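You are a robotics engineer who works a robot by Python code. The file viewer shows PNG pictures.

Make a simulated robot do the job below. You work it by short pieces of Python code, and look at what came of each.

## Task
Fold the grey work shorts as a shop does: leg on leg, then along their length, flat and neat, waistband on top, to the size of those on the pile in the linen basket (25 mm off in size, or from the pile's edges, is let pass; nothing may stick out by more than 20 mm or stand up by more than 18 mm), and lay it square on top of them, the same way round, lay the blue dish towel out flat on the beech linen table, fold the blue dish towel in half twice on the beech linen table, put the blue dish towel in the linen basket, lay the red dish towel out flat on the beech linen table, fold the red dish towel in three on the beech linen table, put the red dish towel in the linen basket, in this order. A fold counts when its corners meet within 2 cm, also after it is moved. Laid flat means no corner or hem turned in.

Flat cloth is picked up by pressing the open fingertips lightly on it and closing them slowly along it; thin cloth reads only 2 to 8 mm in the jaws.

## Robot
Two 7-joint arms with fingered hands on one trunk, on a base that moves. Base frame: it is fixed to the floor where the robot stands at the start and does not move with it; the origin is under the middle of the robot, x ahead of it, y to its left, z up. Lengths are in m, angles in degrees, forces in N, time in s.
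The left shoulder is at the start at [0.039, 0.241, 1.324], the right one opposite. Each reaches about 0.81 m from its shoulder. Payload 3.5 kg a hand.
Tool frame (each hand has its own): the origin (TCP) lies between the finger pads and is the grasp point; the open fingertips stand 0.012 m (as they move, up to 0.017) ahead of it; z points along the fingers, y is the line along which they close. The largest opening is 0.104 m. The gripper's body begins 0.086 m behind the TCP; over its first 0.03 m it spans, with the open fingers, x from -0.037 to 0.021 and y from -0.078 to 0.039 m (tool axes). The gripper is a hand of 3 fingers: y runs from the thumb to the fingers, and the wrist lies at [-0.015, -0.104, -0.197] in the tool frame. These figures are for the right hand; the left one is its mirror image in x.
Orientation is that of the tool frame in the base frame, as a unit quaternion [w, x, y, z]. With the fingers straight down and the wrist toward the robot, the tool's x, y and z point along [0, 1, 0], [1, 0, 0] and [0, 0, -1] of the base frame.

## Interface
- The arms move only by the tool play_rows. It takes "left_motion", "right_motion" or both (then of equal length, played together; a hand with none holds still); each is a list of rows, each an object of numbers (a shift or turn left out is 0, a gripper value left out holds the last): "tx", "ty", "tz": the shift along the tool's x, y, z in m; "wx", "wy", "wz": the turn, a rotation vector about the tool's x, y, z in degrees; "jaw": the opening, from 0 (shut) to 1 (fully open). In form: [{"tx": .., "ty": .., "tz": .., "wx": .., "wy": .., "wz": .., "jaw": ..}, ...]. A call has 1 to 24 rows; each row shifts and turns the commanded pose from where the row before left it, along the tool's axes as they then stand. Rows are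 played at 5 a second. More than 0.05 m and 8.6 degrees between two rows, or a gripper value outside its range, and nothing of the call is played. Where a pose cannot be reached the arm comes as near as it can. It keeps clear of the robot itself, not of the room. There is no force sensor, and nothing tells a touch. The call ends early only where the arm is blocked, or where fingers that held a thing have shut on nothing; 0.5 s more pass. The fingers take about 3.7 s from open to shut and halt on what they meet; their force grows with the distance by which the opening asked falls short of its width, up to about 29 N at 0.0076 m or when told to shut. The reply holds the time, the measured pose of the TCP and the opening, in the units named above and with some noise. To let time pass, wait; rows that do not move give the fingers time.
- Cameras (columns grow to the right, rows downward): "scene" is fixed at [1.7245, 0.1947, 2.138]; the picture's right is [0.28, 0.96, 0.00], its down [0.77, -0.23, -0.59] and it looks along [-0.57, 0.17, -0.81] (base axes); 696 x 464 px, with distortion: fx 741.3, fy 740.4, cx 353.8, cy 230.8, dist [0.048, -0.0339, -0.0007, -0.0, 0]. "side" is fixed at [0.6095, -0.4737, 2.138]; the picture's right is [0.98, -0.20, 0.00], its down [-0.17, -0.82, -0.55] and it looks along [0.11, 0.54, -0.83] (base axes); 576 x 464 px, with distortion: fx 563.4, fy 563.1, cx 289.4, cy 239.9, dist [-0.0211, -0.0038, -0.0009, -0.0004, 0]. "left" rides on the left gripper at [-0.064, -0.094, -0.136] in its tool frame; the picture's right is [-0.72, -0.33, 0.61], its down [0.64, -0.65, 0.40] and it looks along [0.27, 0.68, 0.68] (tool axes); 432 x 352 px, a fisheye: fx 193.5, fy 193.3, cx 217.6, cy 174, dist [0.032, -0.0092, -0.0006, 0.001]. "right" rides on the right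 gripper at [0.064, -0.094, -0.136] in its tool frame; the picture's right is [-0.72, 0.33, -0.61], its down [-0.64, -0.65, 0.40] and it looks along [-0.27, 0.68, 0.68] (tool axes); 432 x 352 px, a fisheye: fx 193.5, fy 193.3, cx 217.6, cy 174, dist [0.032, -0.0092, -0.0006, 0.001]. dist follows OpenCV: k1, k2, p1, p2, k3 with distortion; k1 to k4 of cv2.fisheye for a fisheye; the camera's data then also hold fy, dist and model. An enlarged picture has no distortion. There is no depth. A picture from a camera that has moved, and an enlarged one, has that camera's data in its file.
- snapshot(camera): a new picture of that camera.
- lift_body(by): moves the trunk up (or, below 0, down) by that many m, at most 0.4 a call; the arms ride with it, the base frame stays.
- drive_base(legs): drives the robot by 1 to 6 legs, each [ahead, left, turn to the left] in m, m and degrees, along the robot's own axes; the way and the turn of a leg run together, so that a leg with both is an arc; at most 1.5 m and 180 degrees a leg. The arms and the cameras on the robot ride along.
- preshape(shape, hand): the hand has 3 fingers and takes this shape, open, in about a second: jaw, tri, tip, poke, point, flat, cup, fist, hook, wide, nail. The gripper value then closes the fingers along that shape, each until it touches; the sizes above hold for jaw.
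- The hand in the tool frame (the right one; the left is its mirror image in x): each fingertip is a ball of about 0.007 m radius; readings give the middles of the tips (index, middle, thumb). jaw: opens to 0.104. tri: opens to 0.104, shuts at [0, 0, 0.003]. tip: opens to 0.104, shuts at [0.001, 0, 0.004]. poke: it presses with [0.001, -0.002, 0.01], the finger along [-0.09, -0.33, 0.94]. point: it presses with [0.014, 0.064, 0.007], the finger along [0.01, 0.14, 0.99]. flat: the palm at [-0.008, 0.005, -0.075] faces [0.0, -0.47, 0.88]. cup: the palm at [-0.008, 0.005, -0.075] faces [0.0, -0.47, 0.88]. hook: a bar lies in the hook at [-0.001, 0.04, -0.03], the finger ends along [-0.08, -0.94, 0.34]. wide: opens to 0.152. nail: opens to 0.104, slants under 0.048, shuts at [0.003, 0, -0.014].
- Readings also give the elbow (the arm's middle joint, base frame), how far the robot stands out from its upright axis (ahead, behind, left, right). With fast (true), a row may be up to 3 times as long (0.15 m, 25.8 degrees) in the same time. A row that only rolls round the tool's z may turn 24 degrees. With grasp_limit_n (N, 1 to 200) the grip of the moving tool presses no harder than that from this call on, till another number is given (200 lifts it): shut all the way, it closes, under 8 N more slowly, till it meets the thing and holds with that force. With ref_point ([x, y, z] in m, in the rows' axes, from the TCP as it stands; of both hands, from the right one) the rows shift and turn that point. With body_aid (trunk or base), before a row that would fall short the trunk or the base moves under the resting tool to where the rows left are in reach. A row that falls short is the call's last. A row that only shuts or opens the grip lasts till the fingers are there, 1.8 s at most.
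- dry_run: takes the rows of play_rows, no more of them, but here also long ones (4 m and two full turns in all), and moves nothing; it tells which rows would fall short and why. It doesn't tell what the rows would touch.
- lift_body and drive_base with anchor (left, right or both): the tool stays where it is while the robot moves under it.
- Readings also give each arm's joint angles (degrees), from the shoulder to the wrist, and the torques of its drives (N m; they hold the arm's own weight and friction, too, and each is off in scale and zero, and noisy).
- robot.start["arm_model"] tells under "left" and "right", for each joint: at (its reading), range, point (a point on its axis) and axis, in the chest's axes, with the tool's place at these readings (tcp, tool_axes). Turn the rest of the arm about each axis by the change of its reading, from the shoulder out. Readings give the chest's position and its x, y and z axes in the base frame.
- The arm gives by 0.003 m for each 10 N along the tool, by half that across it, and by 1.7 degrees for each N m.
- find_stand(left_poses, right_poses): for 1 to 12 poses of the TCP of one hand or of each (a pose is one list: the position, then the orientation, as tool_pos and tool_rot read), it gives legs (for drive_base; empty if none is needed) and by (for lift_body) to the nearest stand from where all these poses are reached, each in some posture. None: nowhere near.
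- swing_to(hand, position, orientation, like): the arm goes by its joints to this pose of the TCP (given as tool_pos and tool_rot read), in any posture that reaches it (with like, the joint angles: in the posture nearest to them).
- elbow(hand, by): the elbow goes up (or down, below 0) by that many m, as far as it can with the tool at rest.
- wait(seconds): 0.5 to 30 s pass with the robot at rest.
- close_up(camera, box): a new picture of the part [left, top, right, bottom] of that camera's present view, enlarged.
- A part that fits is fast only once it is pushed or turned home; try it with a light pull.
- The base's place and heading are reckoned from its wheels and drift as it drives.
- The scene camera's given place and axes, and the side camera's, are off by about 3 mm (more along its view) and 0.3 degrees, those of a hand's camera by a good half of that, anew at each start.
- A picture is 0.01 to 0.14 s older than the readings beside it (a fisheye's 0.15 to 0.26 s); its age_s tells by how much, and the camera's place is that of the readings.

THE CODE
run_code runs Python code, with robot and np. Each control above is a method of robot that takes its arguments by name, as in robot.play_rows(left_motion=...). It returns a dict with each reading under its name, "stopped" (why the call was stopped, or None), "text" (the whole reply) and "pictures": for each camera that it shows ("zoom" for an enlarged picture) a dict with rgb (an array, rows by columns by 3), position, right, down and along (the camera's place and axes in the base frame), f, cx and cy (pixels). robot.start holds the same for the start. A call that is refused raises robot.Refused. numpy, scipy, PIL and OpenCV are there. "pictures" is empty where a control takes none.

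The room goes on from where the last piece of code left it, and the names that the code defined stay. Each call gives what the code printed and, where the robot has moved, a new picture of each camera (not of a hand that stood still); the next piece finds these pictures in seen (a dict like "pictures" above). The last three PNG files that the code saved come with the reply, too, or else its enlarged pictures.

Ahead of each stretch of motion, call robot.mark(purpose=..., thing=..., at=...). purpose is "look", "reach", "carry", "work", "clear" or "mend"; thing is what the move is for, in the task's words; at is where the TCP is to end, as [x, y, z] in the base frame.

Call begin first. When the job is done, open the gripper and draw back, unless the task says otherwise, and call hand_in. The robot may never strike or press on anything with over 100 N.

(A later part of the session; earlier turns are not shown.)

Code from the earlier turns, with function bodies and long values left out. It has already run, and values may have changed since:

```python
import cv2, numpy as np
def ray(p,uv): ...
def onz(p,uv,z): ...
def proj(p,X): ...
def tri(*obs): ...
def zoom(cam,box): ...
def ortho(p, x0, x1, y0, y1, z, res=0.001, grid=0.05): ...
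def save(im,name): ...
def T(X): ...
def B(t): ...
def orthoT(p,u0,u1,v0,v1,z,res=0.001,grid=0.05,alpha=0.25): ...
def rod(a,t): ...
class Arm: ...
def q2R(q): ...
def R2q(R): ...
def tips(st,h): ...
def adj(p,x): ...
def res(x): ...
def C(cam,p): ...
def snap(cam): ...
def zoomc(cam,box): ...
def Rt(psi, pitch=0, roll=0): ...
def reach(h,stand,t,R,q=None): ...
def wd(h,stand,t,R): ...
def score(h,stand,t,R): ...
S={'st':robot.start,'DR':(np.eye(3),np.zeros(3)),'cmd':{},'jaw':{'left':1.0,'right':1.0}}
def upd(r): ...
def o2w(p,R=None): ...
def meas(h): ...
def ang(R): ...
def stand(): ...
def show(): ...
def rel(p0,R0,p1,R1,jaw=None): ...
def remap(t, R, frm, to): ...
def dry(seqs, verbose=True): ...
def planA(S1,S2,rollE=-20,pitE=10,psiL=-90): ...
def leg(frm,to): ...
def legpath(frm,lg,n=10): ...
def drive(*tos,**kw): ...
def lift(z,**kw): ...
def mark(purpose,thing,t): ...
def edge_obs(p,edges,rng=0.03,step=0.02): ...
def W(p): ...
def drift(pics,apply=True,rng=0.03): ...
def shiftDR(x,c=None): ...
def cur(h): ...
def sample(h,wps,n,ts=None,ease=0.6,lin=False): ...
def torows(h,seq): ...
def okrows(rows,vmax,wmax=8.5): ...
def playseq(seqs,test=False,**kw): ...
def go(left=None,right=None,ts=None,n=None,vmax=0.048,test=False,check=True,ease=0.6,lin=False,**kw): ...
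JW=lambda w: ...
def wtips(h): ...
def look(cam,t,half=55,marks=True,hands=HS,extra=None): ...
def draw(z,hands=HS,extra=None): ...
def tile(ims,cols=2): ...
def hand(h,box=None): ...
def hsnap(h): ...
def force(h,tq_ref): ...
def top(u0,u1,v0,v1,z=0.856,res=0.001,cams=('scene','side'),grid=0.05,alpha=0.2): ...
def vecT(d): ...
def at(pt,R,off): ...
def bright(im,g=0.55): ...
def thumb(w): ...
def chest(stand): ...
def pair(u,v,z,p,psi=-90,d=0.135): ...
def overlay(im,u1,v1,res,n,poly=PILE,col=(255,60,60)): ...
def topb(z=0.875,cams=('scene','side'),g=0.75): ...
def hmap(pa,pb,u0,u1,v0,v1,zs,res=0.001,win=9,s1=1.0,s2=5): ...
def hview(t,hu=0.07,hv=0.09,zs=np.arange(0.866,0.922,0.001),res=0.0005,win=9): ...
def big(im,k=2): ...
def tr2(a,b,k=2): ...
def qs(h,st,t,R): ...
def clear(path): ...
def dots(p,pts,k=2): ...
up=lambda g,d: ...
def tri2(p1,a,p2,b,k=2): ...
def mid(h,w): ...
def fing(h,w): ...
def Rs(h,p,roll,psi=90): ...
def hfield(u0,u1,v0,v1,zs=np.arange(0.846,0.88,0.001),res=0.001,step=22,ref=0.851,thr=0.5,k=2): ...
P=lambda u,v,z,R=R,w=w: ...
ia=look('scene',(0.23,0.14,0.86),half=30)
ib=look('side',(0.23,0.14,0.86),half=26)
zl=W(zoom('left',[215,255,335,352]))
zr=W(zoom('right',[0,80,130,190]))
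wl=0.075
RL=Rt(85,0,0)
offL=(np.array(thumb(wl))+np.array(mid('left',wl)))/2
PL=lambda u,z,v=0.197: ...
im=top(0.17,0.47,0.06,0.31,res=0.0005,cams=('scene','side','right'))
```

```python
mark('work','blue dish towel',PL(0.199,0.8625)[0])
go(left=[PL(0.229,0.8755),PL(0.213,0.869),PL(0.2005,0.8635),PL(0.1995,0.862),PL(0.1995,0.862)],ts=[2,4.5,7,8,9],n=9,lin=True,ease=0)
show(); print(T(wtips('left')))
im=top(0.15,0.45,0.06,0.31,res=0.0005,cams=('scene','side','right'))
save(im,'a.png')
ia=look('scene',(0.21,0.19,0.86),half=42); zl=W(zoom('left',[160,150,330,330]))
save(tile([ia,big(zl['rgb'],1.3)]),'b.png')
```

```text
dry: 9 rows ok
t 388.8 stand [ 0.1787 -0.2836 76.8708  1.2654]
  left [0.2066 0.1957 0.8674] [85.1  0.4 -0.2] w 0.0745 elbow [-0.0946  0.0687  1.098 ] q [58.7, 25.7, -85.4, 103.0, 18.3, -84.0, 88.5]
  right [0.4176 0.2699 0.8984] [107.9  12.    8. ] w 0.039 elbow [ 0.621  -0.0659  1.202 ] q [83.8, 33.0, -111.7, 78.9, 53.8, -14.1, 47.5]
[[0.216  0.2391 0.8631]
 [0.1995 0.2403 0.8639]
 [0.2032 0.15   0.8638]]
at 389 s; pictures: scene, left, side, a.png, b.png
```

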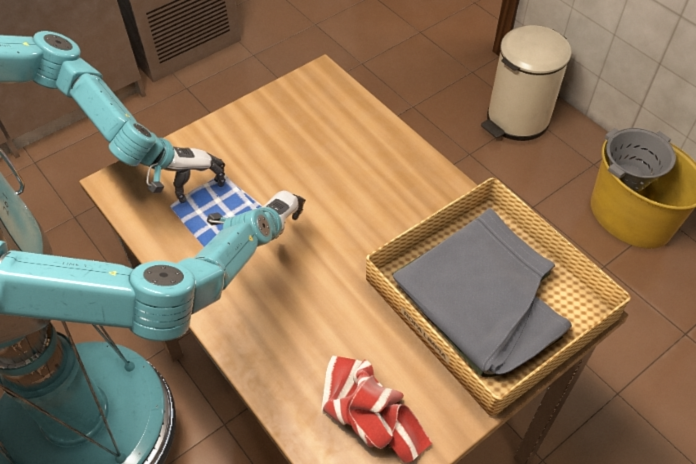

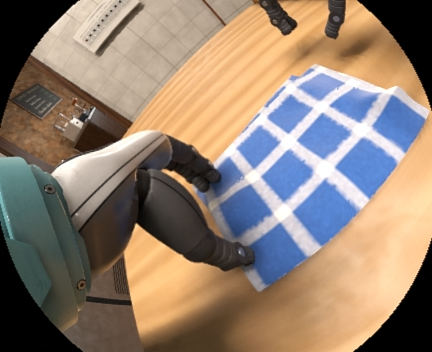

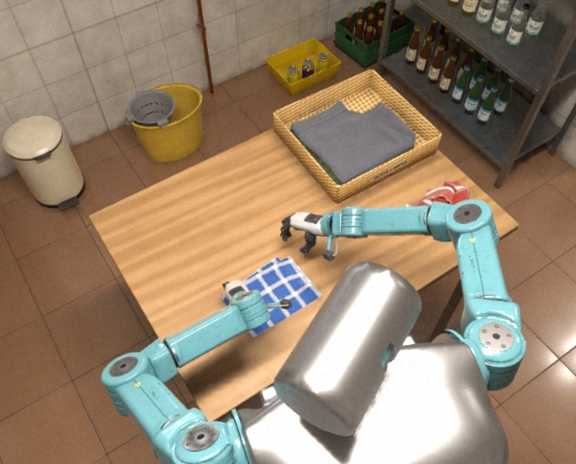

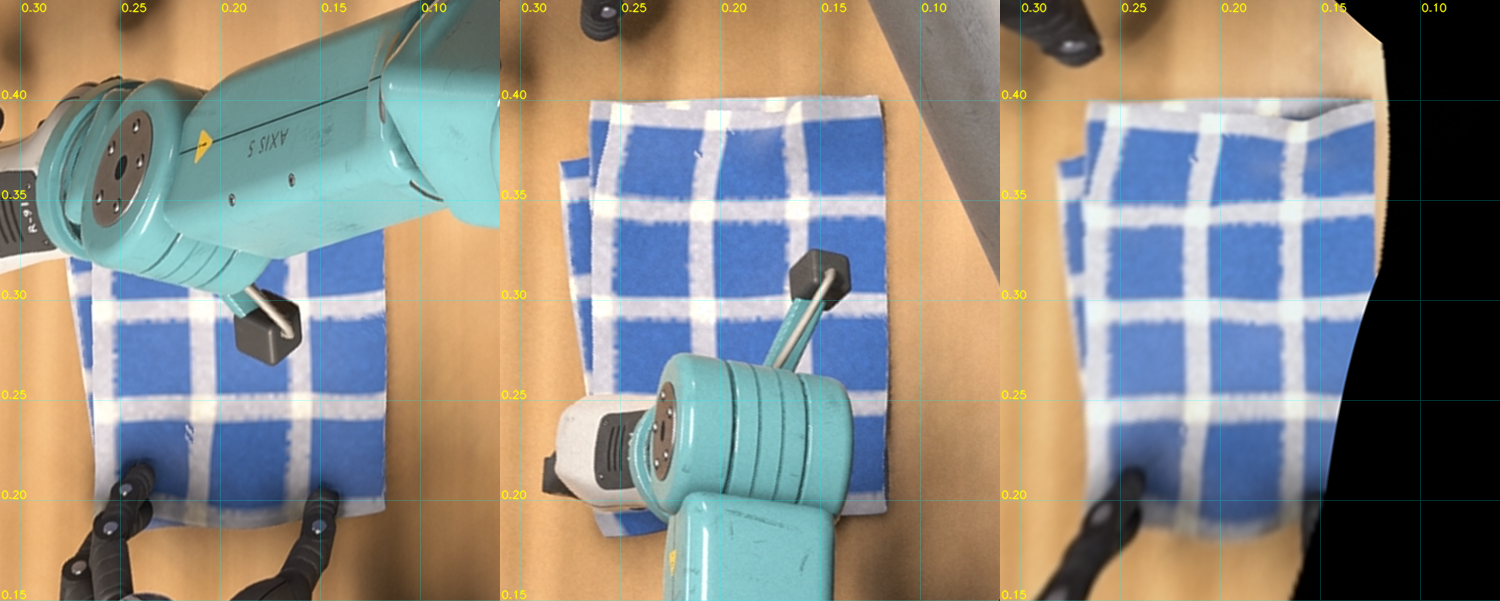

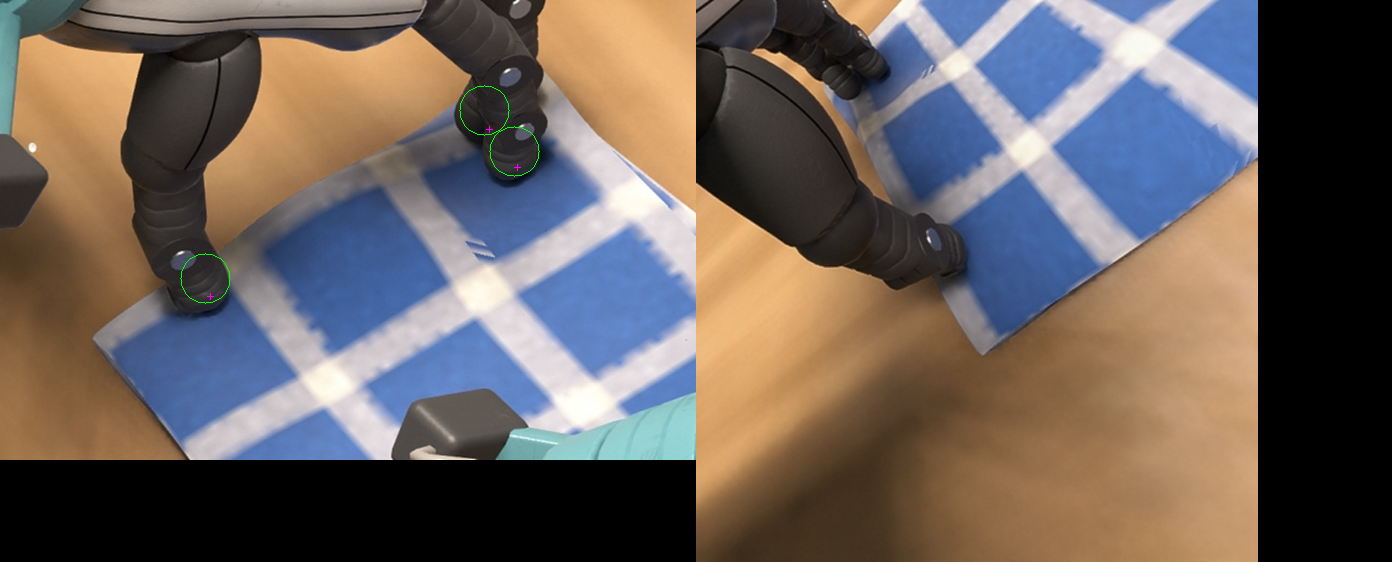

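```python
t=(0.385,0.255,0.855)
ib=look('side',t,half=26); pb=S['zside']
zr=W(zoom('right',[95,160,215,290])); zl=W(zoom('left',[265,40,365,120]))
save(tile([ib,big(zr['rgb'],1.2),big(zl['rgb'],1.3)],3),'a.png')
print(ib.shape,zr['rgb'].shape,zl['rgb'].shape)
save(np.hstack([orthoT(pb,0.33,0.43,0.21,0.31,0.854,res=0.0002,grid=0.01),orthoT(zr,0.33,0.43,0.21,0.31,0.854,res=0.0002,grid=0.01)]),'b.png')
```

```text
(461, 576, 3) (432, 432, 3) (432, 432, 3)
at 389 s; pictures: a.png, b.png
```

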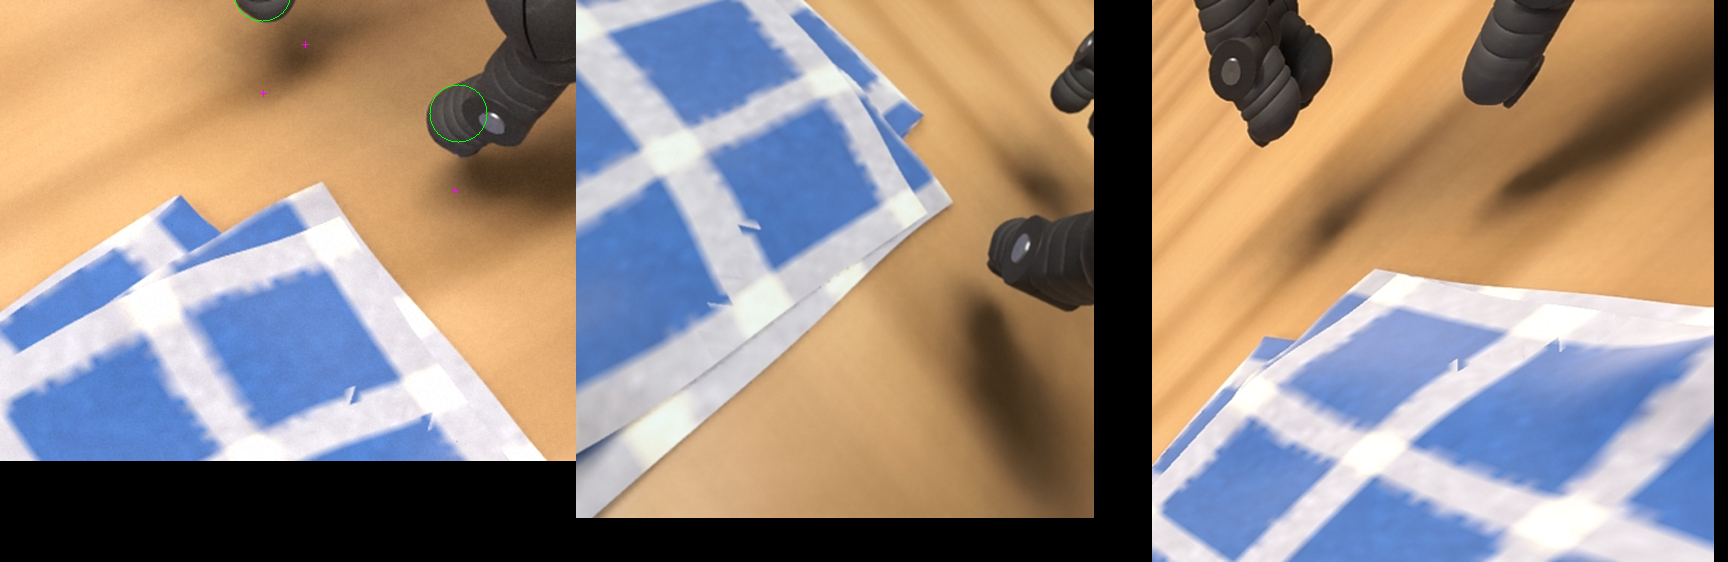

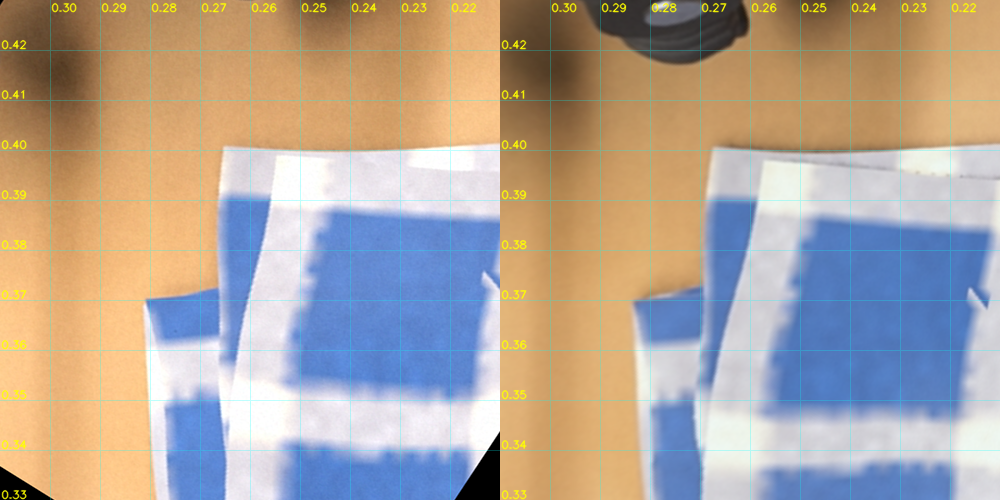

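```python
mark('mend','blue dish towel',P(0.364,0.2745,0.861)[0])
go(right=[P(0.398,0.257,0.872),P(0.394,0.2595,0.8585),P(0.394,0.2595,0.8585),P(0.378,0.2675,0.8595),P(0.364,0.2745,0.861),P(0.364,0.2745,0.861)],ts=[2,4,5,8,11,12],n=12,lin=True,ease=0)
show(); print(T(wtips('right')))
t=(0.35,0.24,0.855)
ib=look('side',t,half=40); pb=S['zside']
zr=W(zoom('right',[60,110,240,290])); zl=W(zoom('left',[230,40,430,200]))
save(tile([ib,big(zr['rgb'],1.2),big(zl['rgb'],1.3)],3),'a.png')
save(top(0.15,0.45,0.06,0.31,res=0.0005,cams=('scene','side','right')),'b.png')
```

```text
dry: 12 rows ok
t 391.4 stand [ 0.1787 -0.2836 76.8708  1.2654]
  left [0.2056 0.1954 0.8665] [85.2  0.3 -0.2] w 0.053 elbow [-0.0958  0.068   1.098 ] q [58.6, 25.8, -85.4, 103.0, 18.4, -84.0, 88.5]
  right [0.357  0.2991 0.8699] [108.   11.9   8.1] w 0.0398 elbow [ 0.5645 -0.0355  1.171 ] q [78.1, 20.5, -108.2, 66.2, 52.5, -15.1, 48.1]
[[0.3417 0.3224 0.8721]
 [0.358  0.3287 0.8705]
 [0.3652 0.2736 0.862 ]]
at 391 s; pictures: scene, right, left, side, a.png, b.png
```

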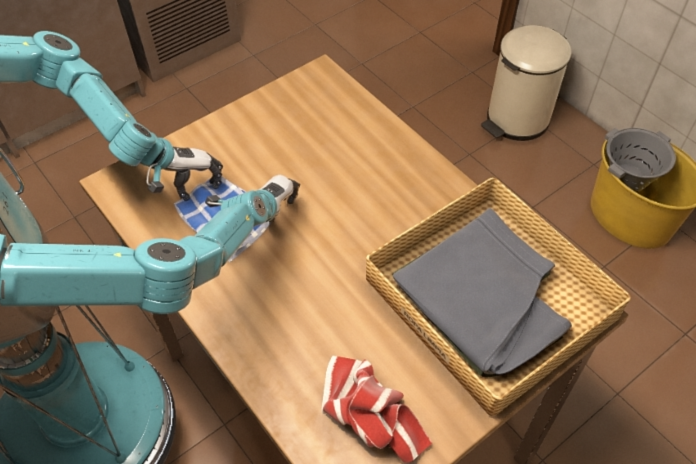

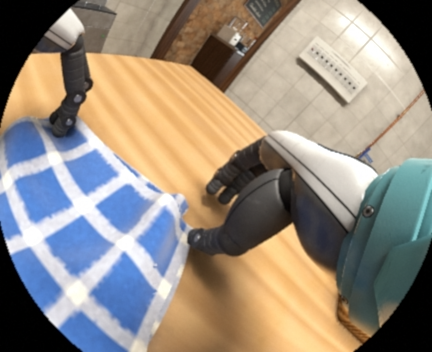

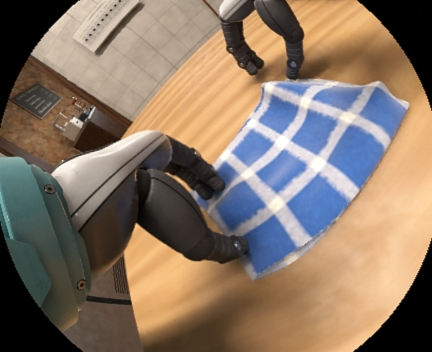

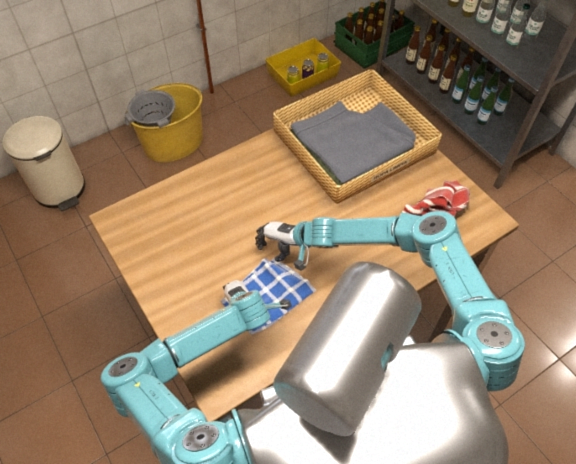

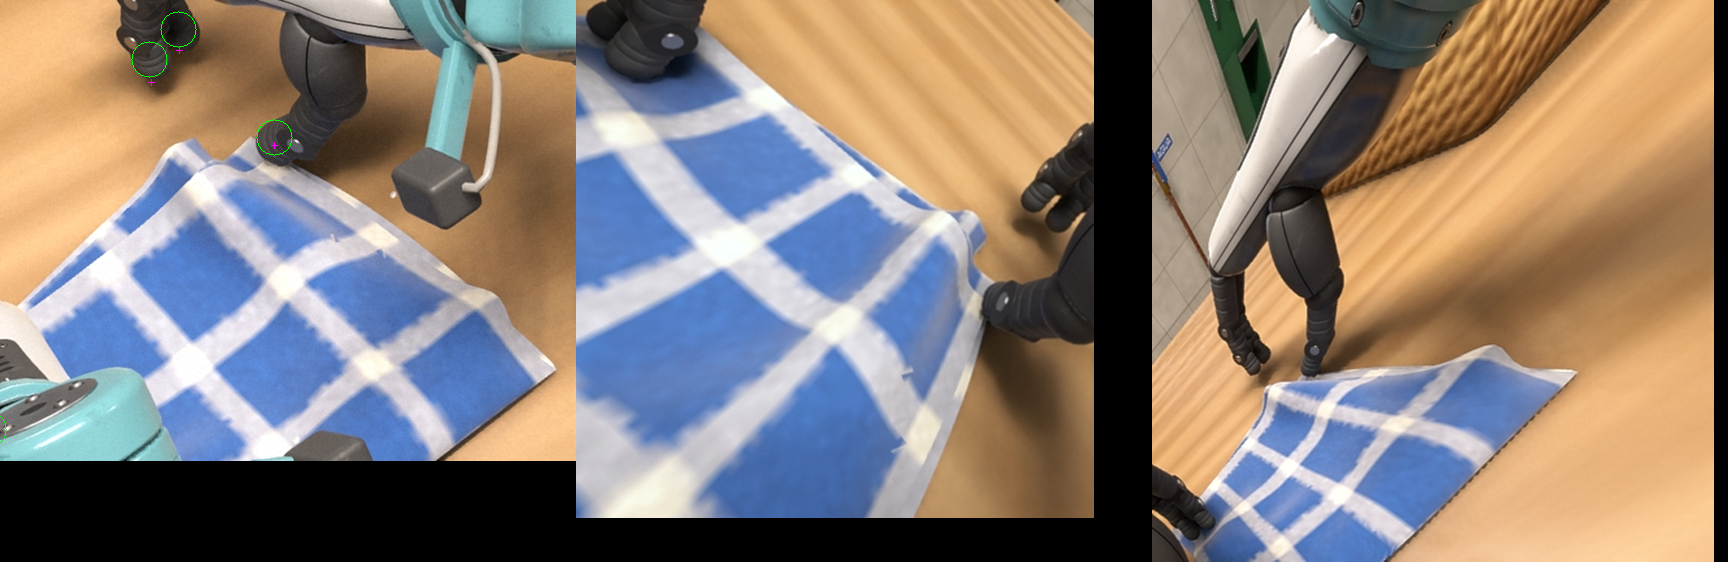

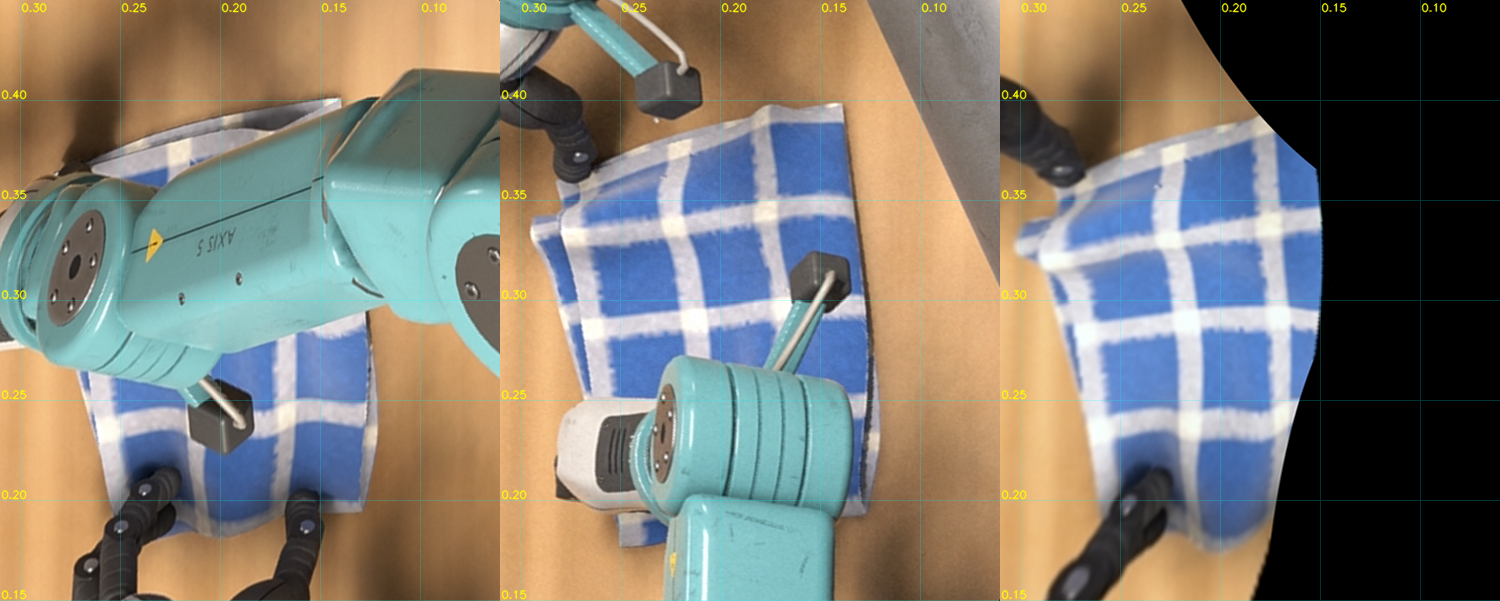

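```python
wl2=0.04
RL2=Rt(75,-10,-8)
mark('mend','blue dish towel',(0.20,0.22,0.905))
go(left=[(PL(0.1995,0.885)[0],RL,JW(0.06)),(np.array([0.20,0.205,0.905]),RL,JW(0.05))])
show(); print(T(wtips('left')))
t=(0.35,0.24,0.855)
ib=look('side',t,half=40); pb=S['zside']
zr=W(zoom('right',[60,110,240,290])); ia=look('scene',(0.20,0.2,0.86),half=42)
save(tile([ib,big(zr['rgb'],1.1),cv2.resize(ia,(576,380))],3),'a.png')
save(top(0.13,0.43,0.06,0.31,res=0.0005,cams=('scene','side','left')),'b.png')
```

```text
dry: 1 rows ok
STOPPED: stopped in row 1 (left hand): the held thing left the tool; the commanded pose is now the measured one
clock: 392.3
left_tool_pos: [0.6408, 0.1426, 0.905]
left_tool_rot: [0.001, -0.11, 0.994, 0.002]
left_width: 0.0491
left_shape: jaw
left_fingertips: [[-0.0061, 0.0325, 0.0039], [0.0111, 0.032, 0.0044], [-0.0001, -0.0319, 0.0026]]
left_joint angles: [62.8, 27.7, -83.6, 106.9, 23.3, -87.0, 87.0]
left_joint torques: [11.06, -0.25, 5.36, 2.97, -0.6, 0.03, 0.08]
left_elbow: [0.389, -0.068, 1.118]
right_tool_pos: [0.7614, 0.2805, 0.8698]
right_tool_rot: [-0.097, -0.308, 0.943, 0.078]
right_width: 0.0398
right_shape: jaw
right_fingertips: [[0.0068, 0.0268, 0.0044], [-0.0108, 0.0274, 0.0037], [0.0011, -0.0281, 0.003]]
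right_joint angles: [78.0, 20.4, -108.2, 66.0, 52.5, -15.0, 48.1]
right_joint torques: [16.67, -0.8, 5.6, -0.01, -0.12, 0.63, 0.1]
right_elbow: [1.059, 0.023, 1.171]
left joints allow a turn about the tool's z of: [220.0, -110.0]
trunk travel left (down, up): [-0.36, 0.394]
robot x, y, heading: [0.7662, -0.3292, 94.3]
stands out: [0.67, 0.24, 0.42, 0.4]
chest position: [0.764, -0.2984, 1.2658]
chest axes: [[-0.0784, 0.9933, -0.0845], [-0.9969, -0.0787, 0.0001], [-0.0066, 0.0842, 0.9964]]
stopped in row 1 (left hand): the held thing left the tool; the commanded pose is now the measured one
t 392.3 stand [ 0.1787 -0.2836 76.8708  1.2658]
  left [0.2004 0.2041 0.905 ] [85.2  0.2 -0.1] w 0.0491 elbow [-0.103   0.0786  1.118 ] q [62.8, 27.7, -83.6, 106.9, 23.3, -87.0, 87.0]
  right [0.3567 0.2996 0.8698] [107.9  11.9   7.9] w 0.0398 elbow [ 0.5635 -0.0352  1.171 ] q [78.0, 20.4, -108.2, 66.0, 52.5, -15.0, 48.1]
[[0.2092 0.236  0.9012]
 [0.192  0.237  0.9007]
 [0.1978 0.1723 0.9023]]
at 392 s; pictures: scene, left, side, a.png, b.png
```

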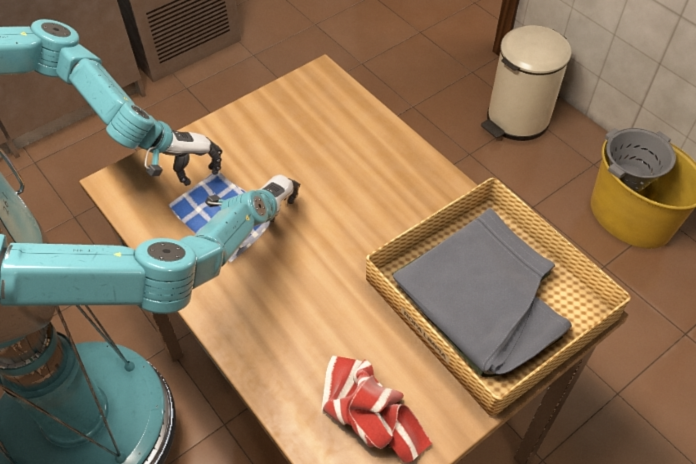

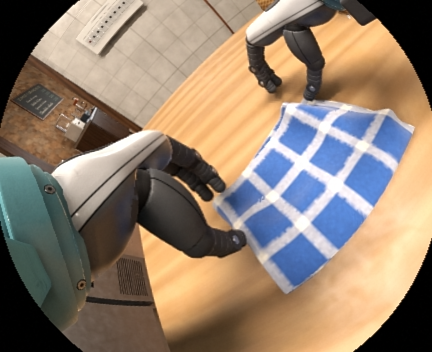

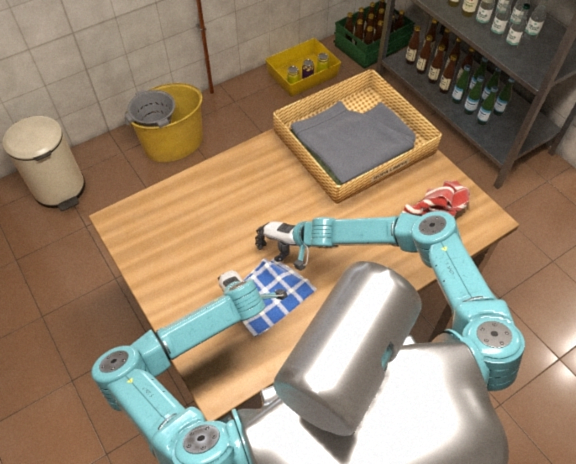

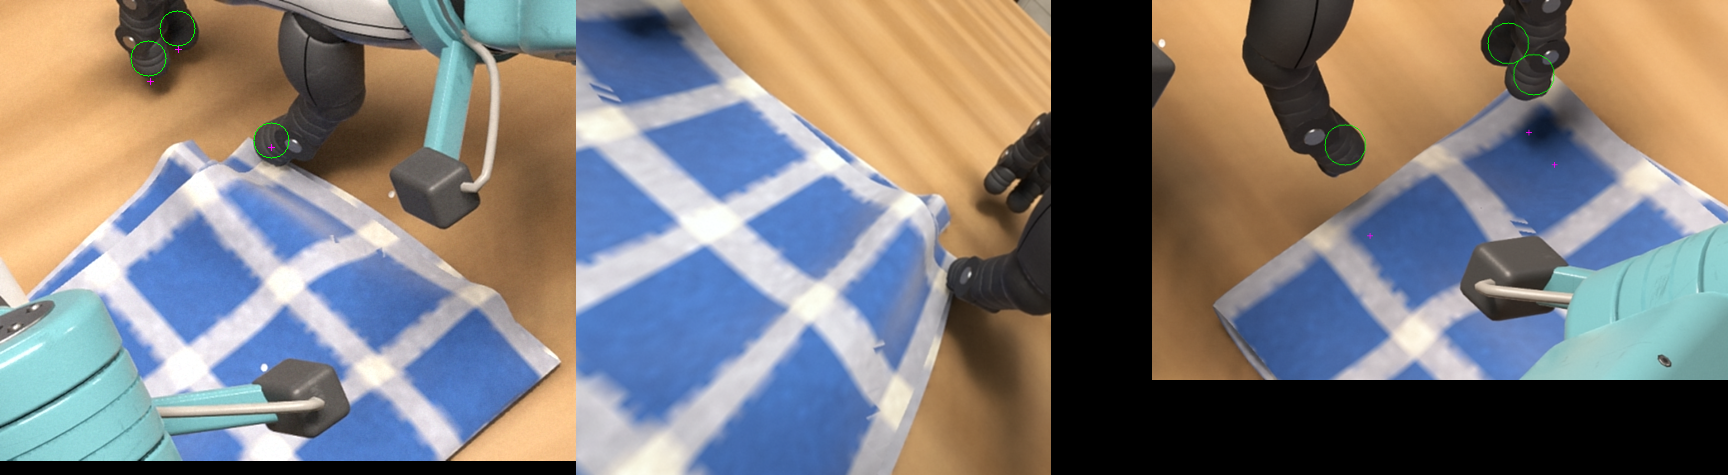

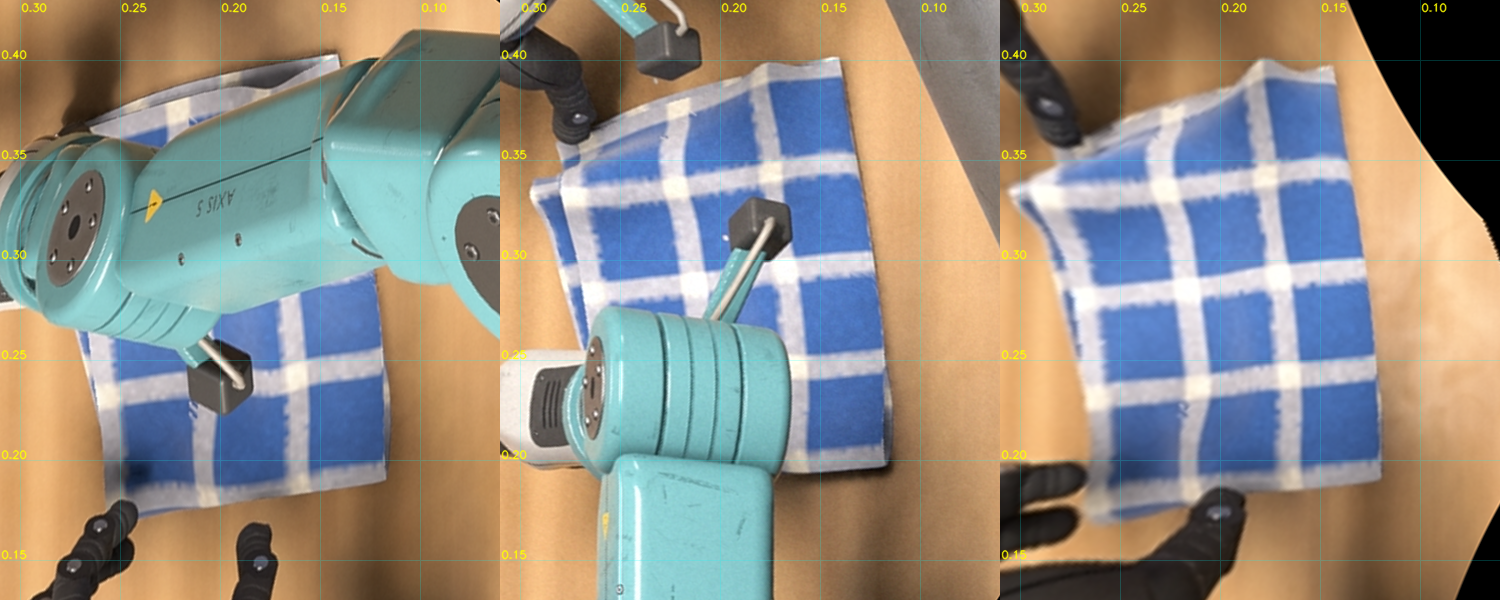

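```python
go(right=[P(0.366,0.274,0.872),P(0.372,0.278,0.887)],n=3)
show(); print(T(wtips('right')))
t=(0.35,0.24,0.855)
ib=look('side',t,half=40); pb=S['zside']
zr=W(zoom('right',[60,110,240,290])); zl=W(zoom('left',[230,60,430,220]))
save(tile([ib,big(zr['rgb'],1.1),big(zl['rgb'],1.1)],3),'a.png')
save(top(0.13,0.43,0.06,0.31,res=0.0005,cams=('scene','side','right')),'b.png')
```

```text
dry: 3 rows ok
t 393.4 stand [ 0.1787 -0.2836 76.8708  1.2658]
  left [0.2004 0.2041 0.9048] [85.2  0.2 -0.1] w 0.0499 elbow [-0.103   0.0786  1.118 ] q [62.8, 27.6, -83.6, 106.8, 23.3, -87.0, 87.0]
  right [0.3645 0.3027 0.896 ] [107.9  12.    8. ] w 0.0398 elbow [ 0.574  -0.0354  1.19  ] q [82.0, 22.3, -109.5, 69.3, 56.8, -16.2, 46.2]
[[0.3492 0.3261 0.8982]
 [0.3656 0.3323 0.8966]
 [0.3718 0.277  0.8879]]
at 393 s; pictures: scene, right, side, a.png, b.png
```

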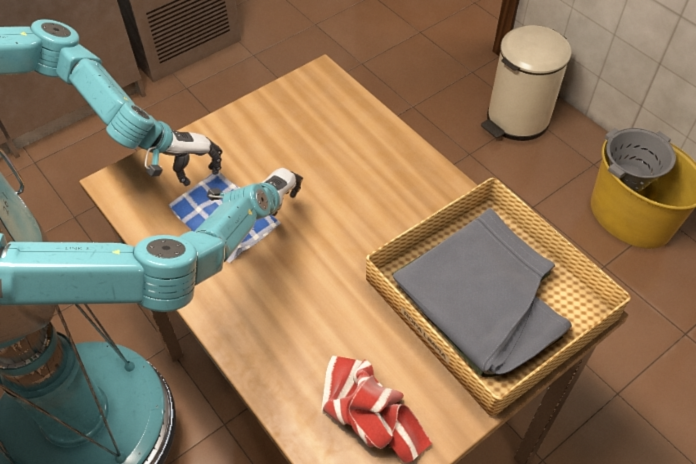

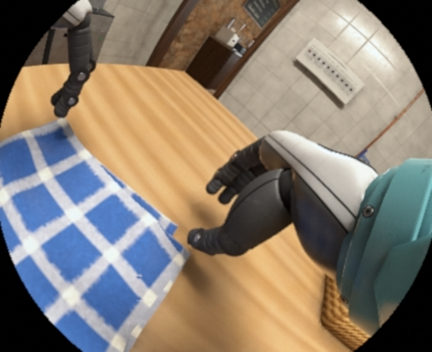

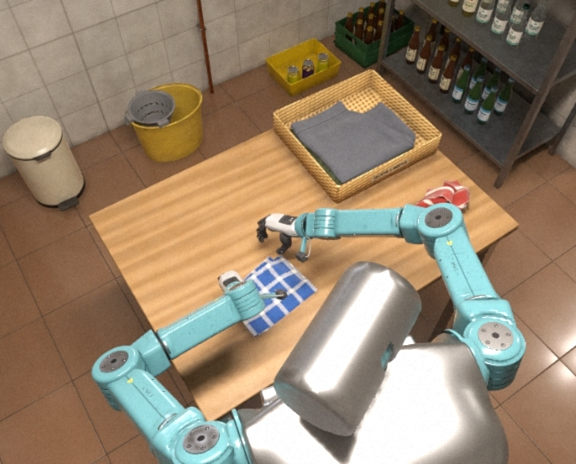

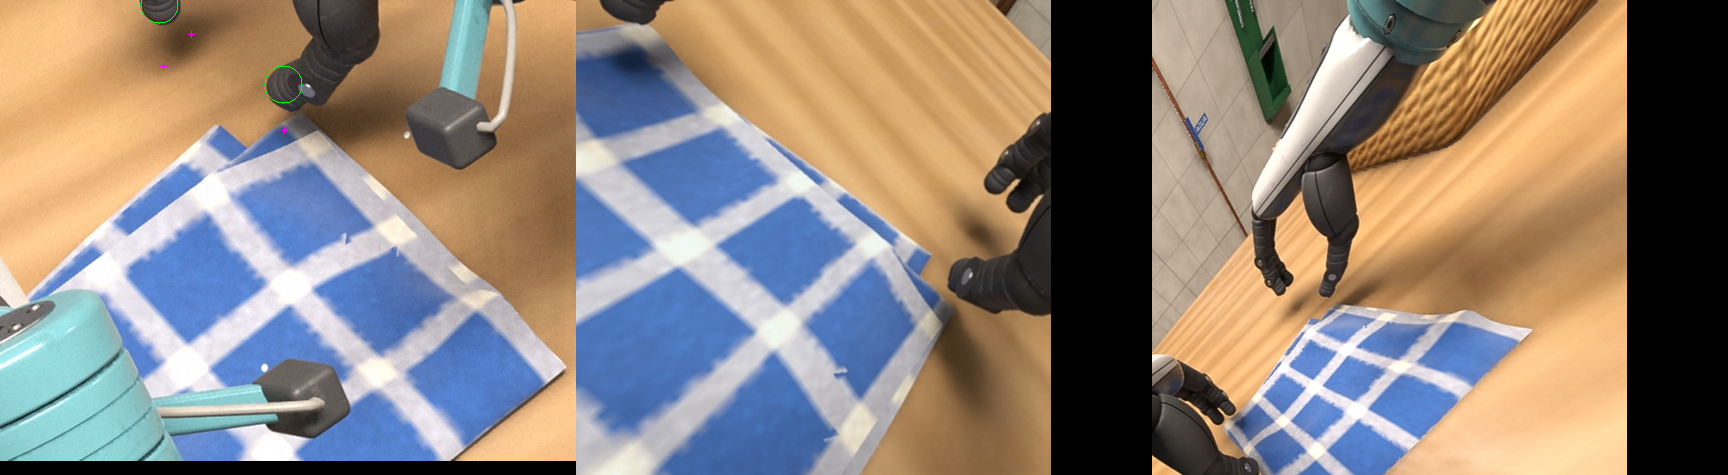

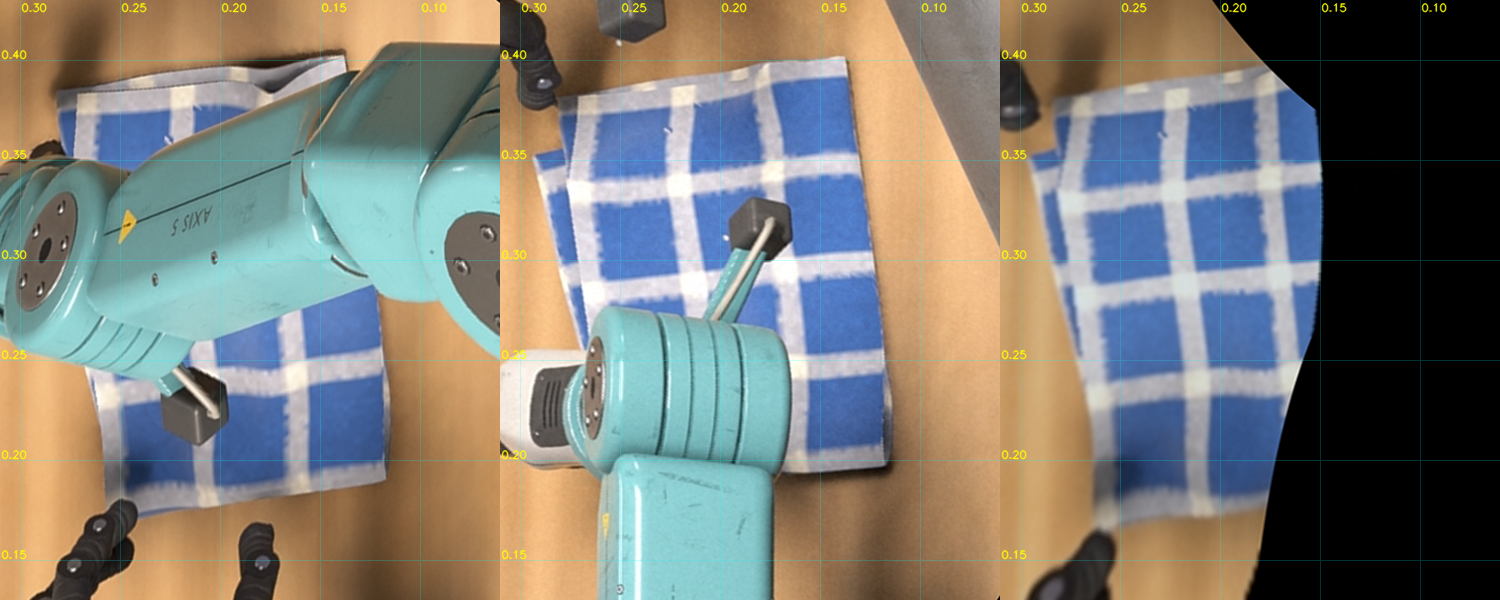

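```python
ia=look('scene',(0.195,0.19,0.86),half=40,marks=False); pa=S['zscene']
zl=W(zoom('left',[190,160,320,300])); zr=W(zoom('right',[0,95,120,200]))
save(tile([ia,zl['rgb'],zr['rgb']],3),'a.png')
ims=[]
for z in (0.860,0.866,0.872):
    ims.append(np.hstack([orthoT(p,0.15,0.26,0.10,0.28,z,res=0.0004,grid=0.01) for p in (pa,zl,zr)]))
save(np.vstack(ims),'b.png')
for psi,pt in ((55,-5),(45,-5),(65,-4)):
    RL=Rt(psi,pt,0); t_=at((0.171,0.2265,0.8675),RL,fing('left',0.04))[0]
    dry({'left':[(None,t_,RL)]})
```

```text
every row is in reach
left fingertips at the last pose, as now bent (base frame): [[0.615, 0.158, 0.868], [0.599, 0.163, 0.868], [0.59, 0.098, 0.874]]
every row is in reach
left fingertips at the last pose, as now bent (base frame): [[0.615, 0.156, 0.868], [0.6, 0.164, 0.868], [0.58, 0.101, 0.874]]
every row is in reach
left fingertips at the last pose, as now bent (base frame): [[0.614, 0.159, 0.868], [0.598, 0.162, 0.868], [0.6, 0.096, 0.873]]
at 393 s; pictures: scene, side, b.png
```

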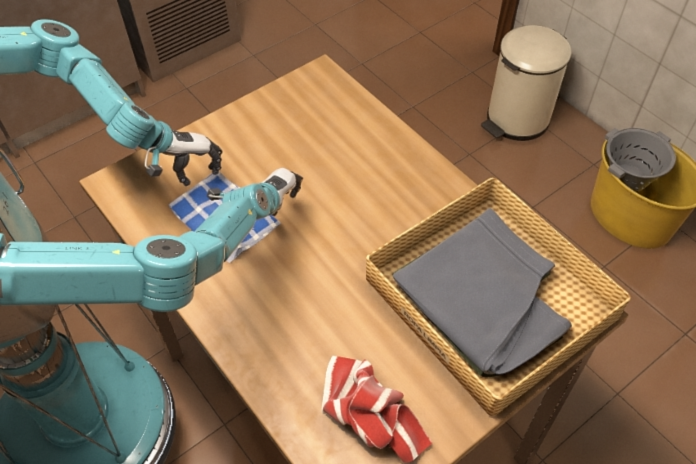

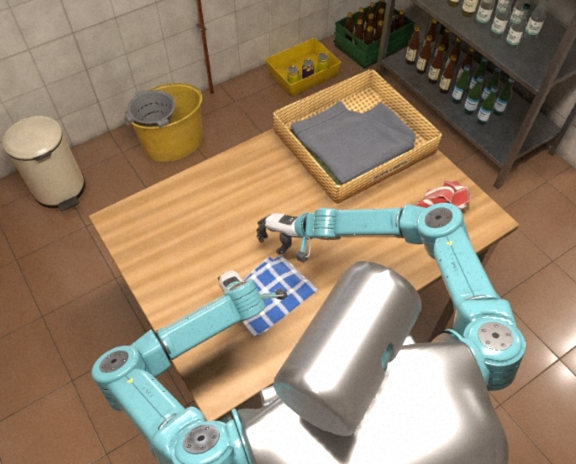

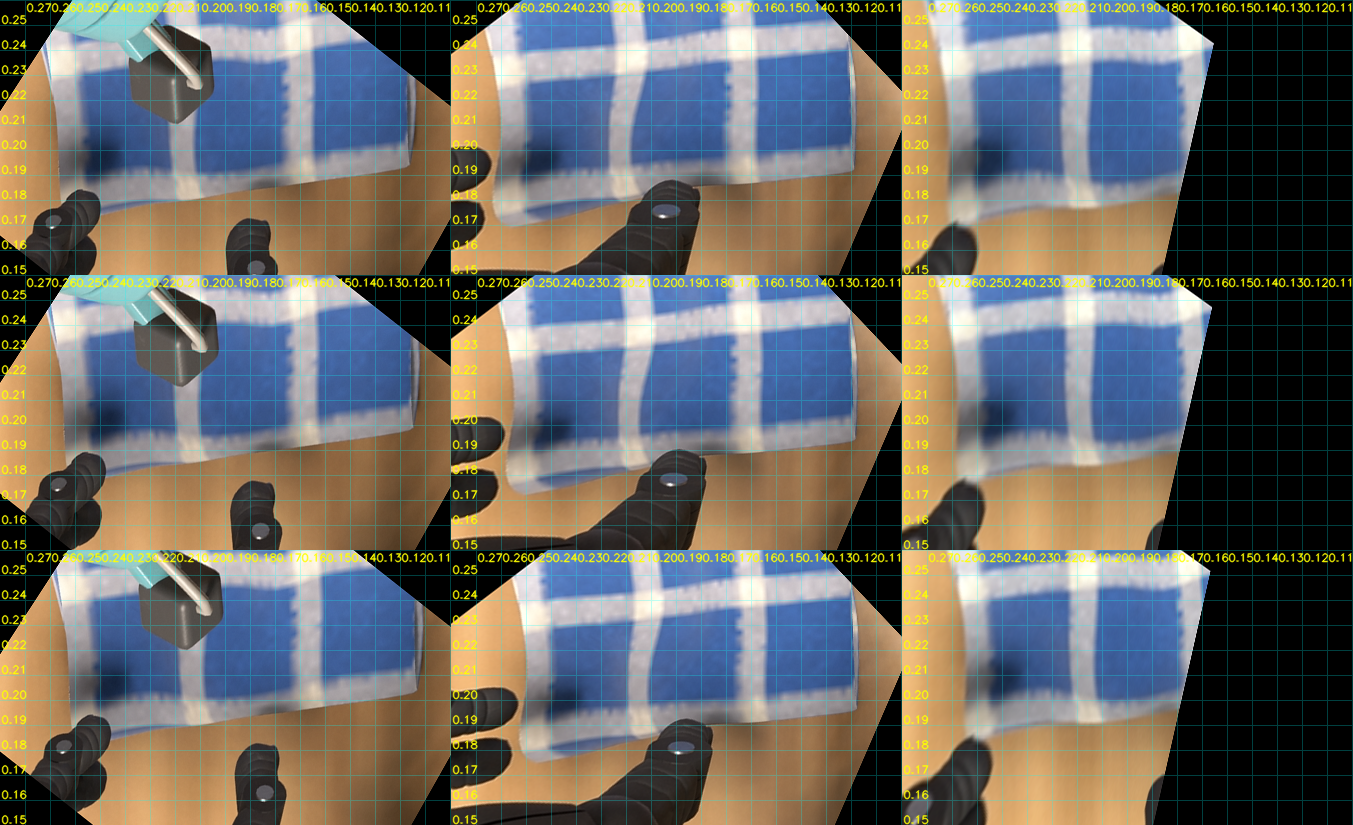

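```python
RL=Rt(55,-5,0); wl=0.04
PF=lambda u,v,z:(at((u,v,z),RL,fing('left',wl))[0],RL,JW(wl))
S['cmd'].pop('left',None)
mark('mend','blue dish towel',PF(0.175,0.229,0.8665)[0])
go(left=[PF(0.206,0.235,0.885),PF(0.203,0.234,0.8675)],right=[P(0.346,0.289,0.874),P(0.343,0.2885,0.8595)],n=6,ts=[2,1.2+2])
go(left=[PF(0.175,0.229,0.8665),PF(0.175,0.229,0.8665)],ts=[6,7],n=7,lin=True,ease=0)
show(); print(T(wtips('left'))); print(T(wtips('right')))
t=(0.35,0.24,0.855)
ib=look('side',t,half=40); pb=S['zside']
zr=W(zoom('right',[60,110,240,290])); ia=look('scene',(0.19,0.2,0.86),half=42)
save(tile([ib,big(zr['rgb'],1.1),cv2.resize(ia,(576,380))],3),'a.png')
save(top(0.13,0.43,0.06,0.31,res=0.0005,cams=('scene','side','right')),'b.png')
```

```text
Traceback (most recent call last):
  File "code175", line 5, in <module>
    go(left=[PF(0.206,0.235,0.885),PF(0.203,0.234,0.8675)],right=[P(0.346,0.289,0.874),P(0.343,0.2885,0.8595)],n=6,ts=[2,1.2+2])
    ~~^^^^^^^^^^^^^^^^^^^^^^^^^^^^^^^^^^^^^^^^^^^^^^^^^^^^^^^^^^^^^^^^^^^^^^^^^^^^^^^^^^^^^^^^^^^^^^^^^^^^^^^^^^^^^^^^^^^^^^^^^^
  File "code17", line 45, in go
    else: raise Exception('too few rows')
          ^^^^^^^^^^^^^^^^^^^^^^^^^^^^^^^
Exception: too few rows
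at 393 s; pictures: none, as the robot has not moved
```

```python
go(left=[PF(0.206,0.235,0.885),PF(0.203,0.234,0.8675)],right=[P(0.346,0.289,0.874),P(0.343,0.2885,0.8595)],n=8,ts=[5.5,8],ease=0.3)
go(left=[PF(0.175,0.229,0.8665),PF(0.175,0.229,0.8665)],ts=[6,7],n=7,lin=True,ease=0)
show(); print(T(wtips('left'))); print(T(wtips('right')))
t=(0.35,0.24,0.855)
ib=look('side',t,half=40); pb=S['zside']
zr=W(zoom('right',[60,110,240,290])); ia=look('scene',(0.19,0.2,0.86),half=42)
save(tile([ib,big(zr['rgb'],1.1),cv2.resize(ia,(576,380))],3),'a.png')
save(top(0.13,0.43,0.06,0.31,res=0.0005,cams=('scene','side','right')),'b.png')
```

```text
dry: 8 rows ok
dry: 7 rows ok
t 397.5 stand [ 0.1787 -0.2836 76.8708  1.2659]
  left [0.1616 0.2067 0.8732] [54.9 -5.  -0.1] w 0.0417 elbow [-0.1638  0.0684  1.139 ] q [64.4, 39.9, -86.8, 104.6, 37.5, -58.7, 53.6]
  right [0.3355 0.3128 0.869 ] [107.9  11.8   8. ] w 0.0413 elbow [ 0.5396 -0.0246  1.169 ] q [78.0, 15.3, -108.9, 60.5, 56.9, -14.7, 45.3]
[[0.1823 0.225  0.8671]
 [0.1679 0.2354 0.8665]
 [0.1458 0.1835 0.8723]]
[[0.3203 0.3362 0.8712]
 [0.3366 0.3425 0.8696]
 [0.3436 0.2872 0.8611]]
at 398 s; pictures: scene, right, left, side, a.png, b.png
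```

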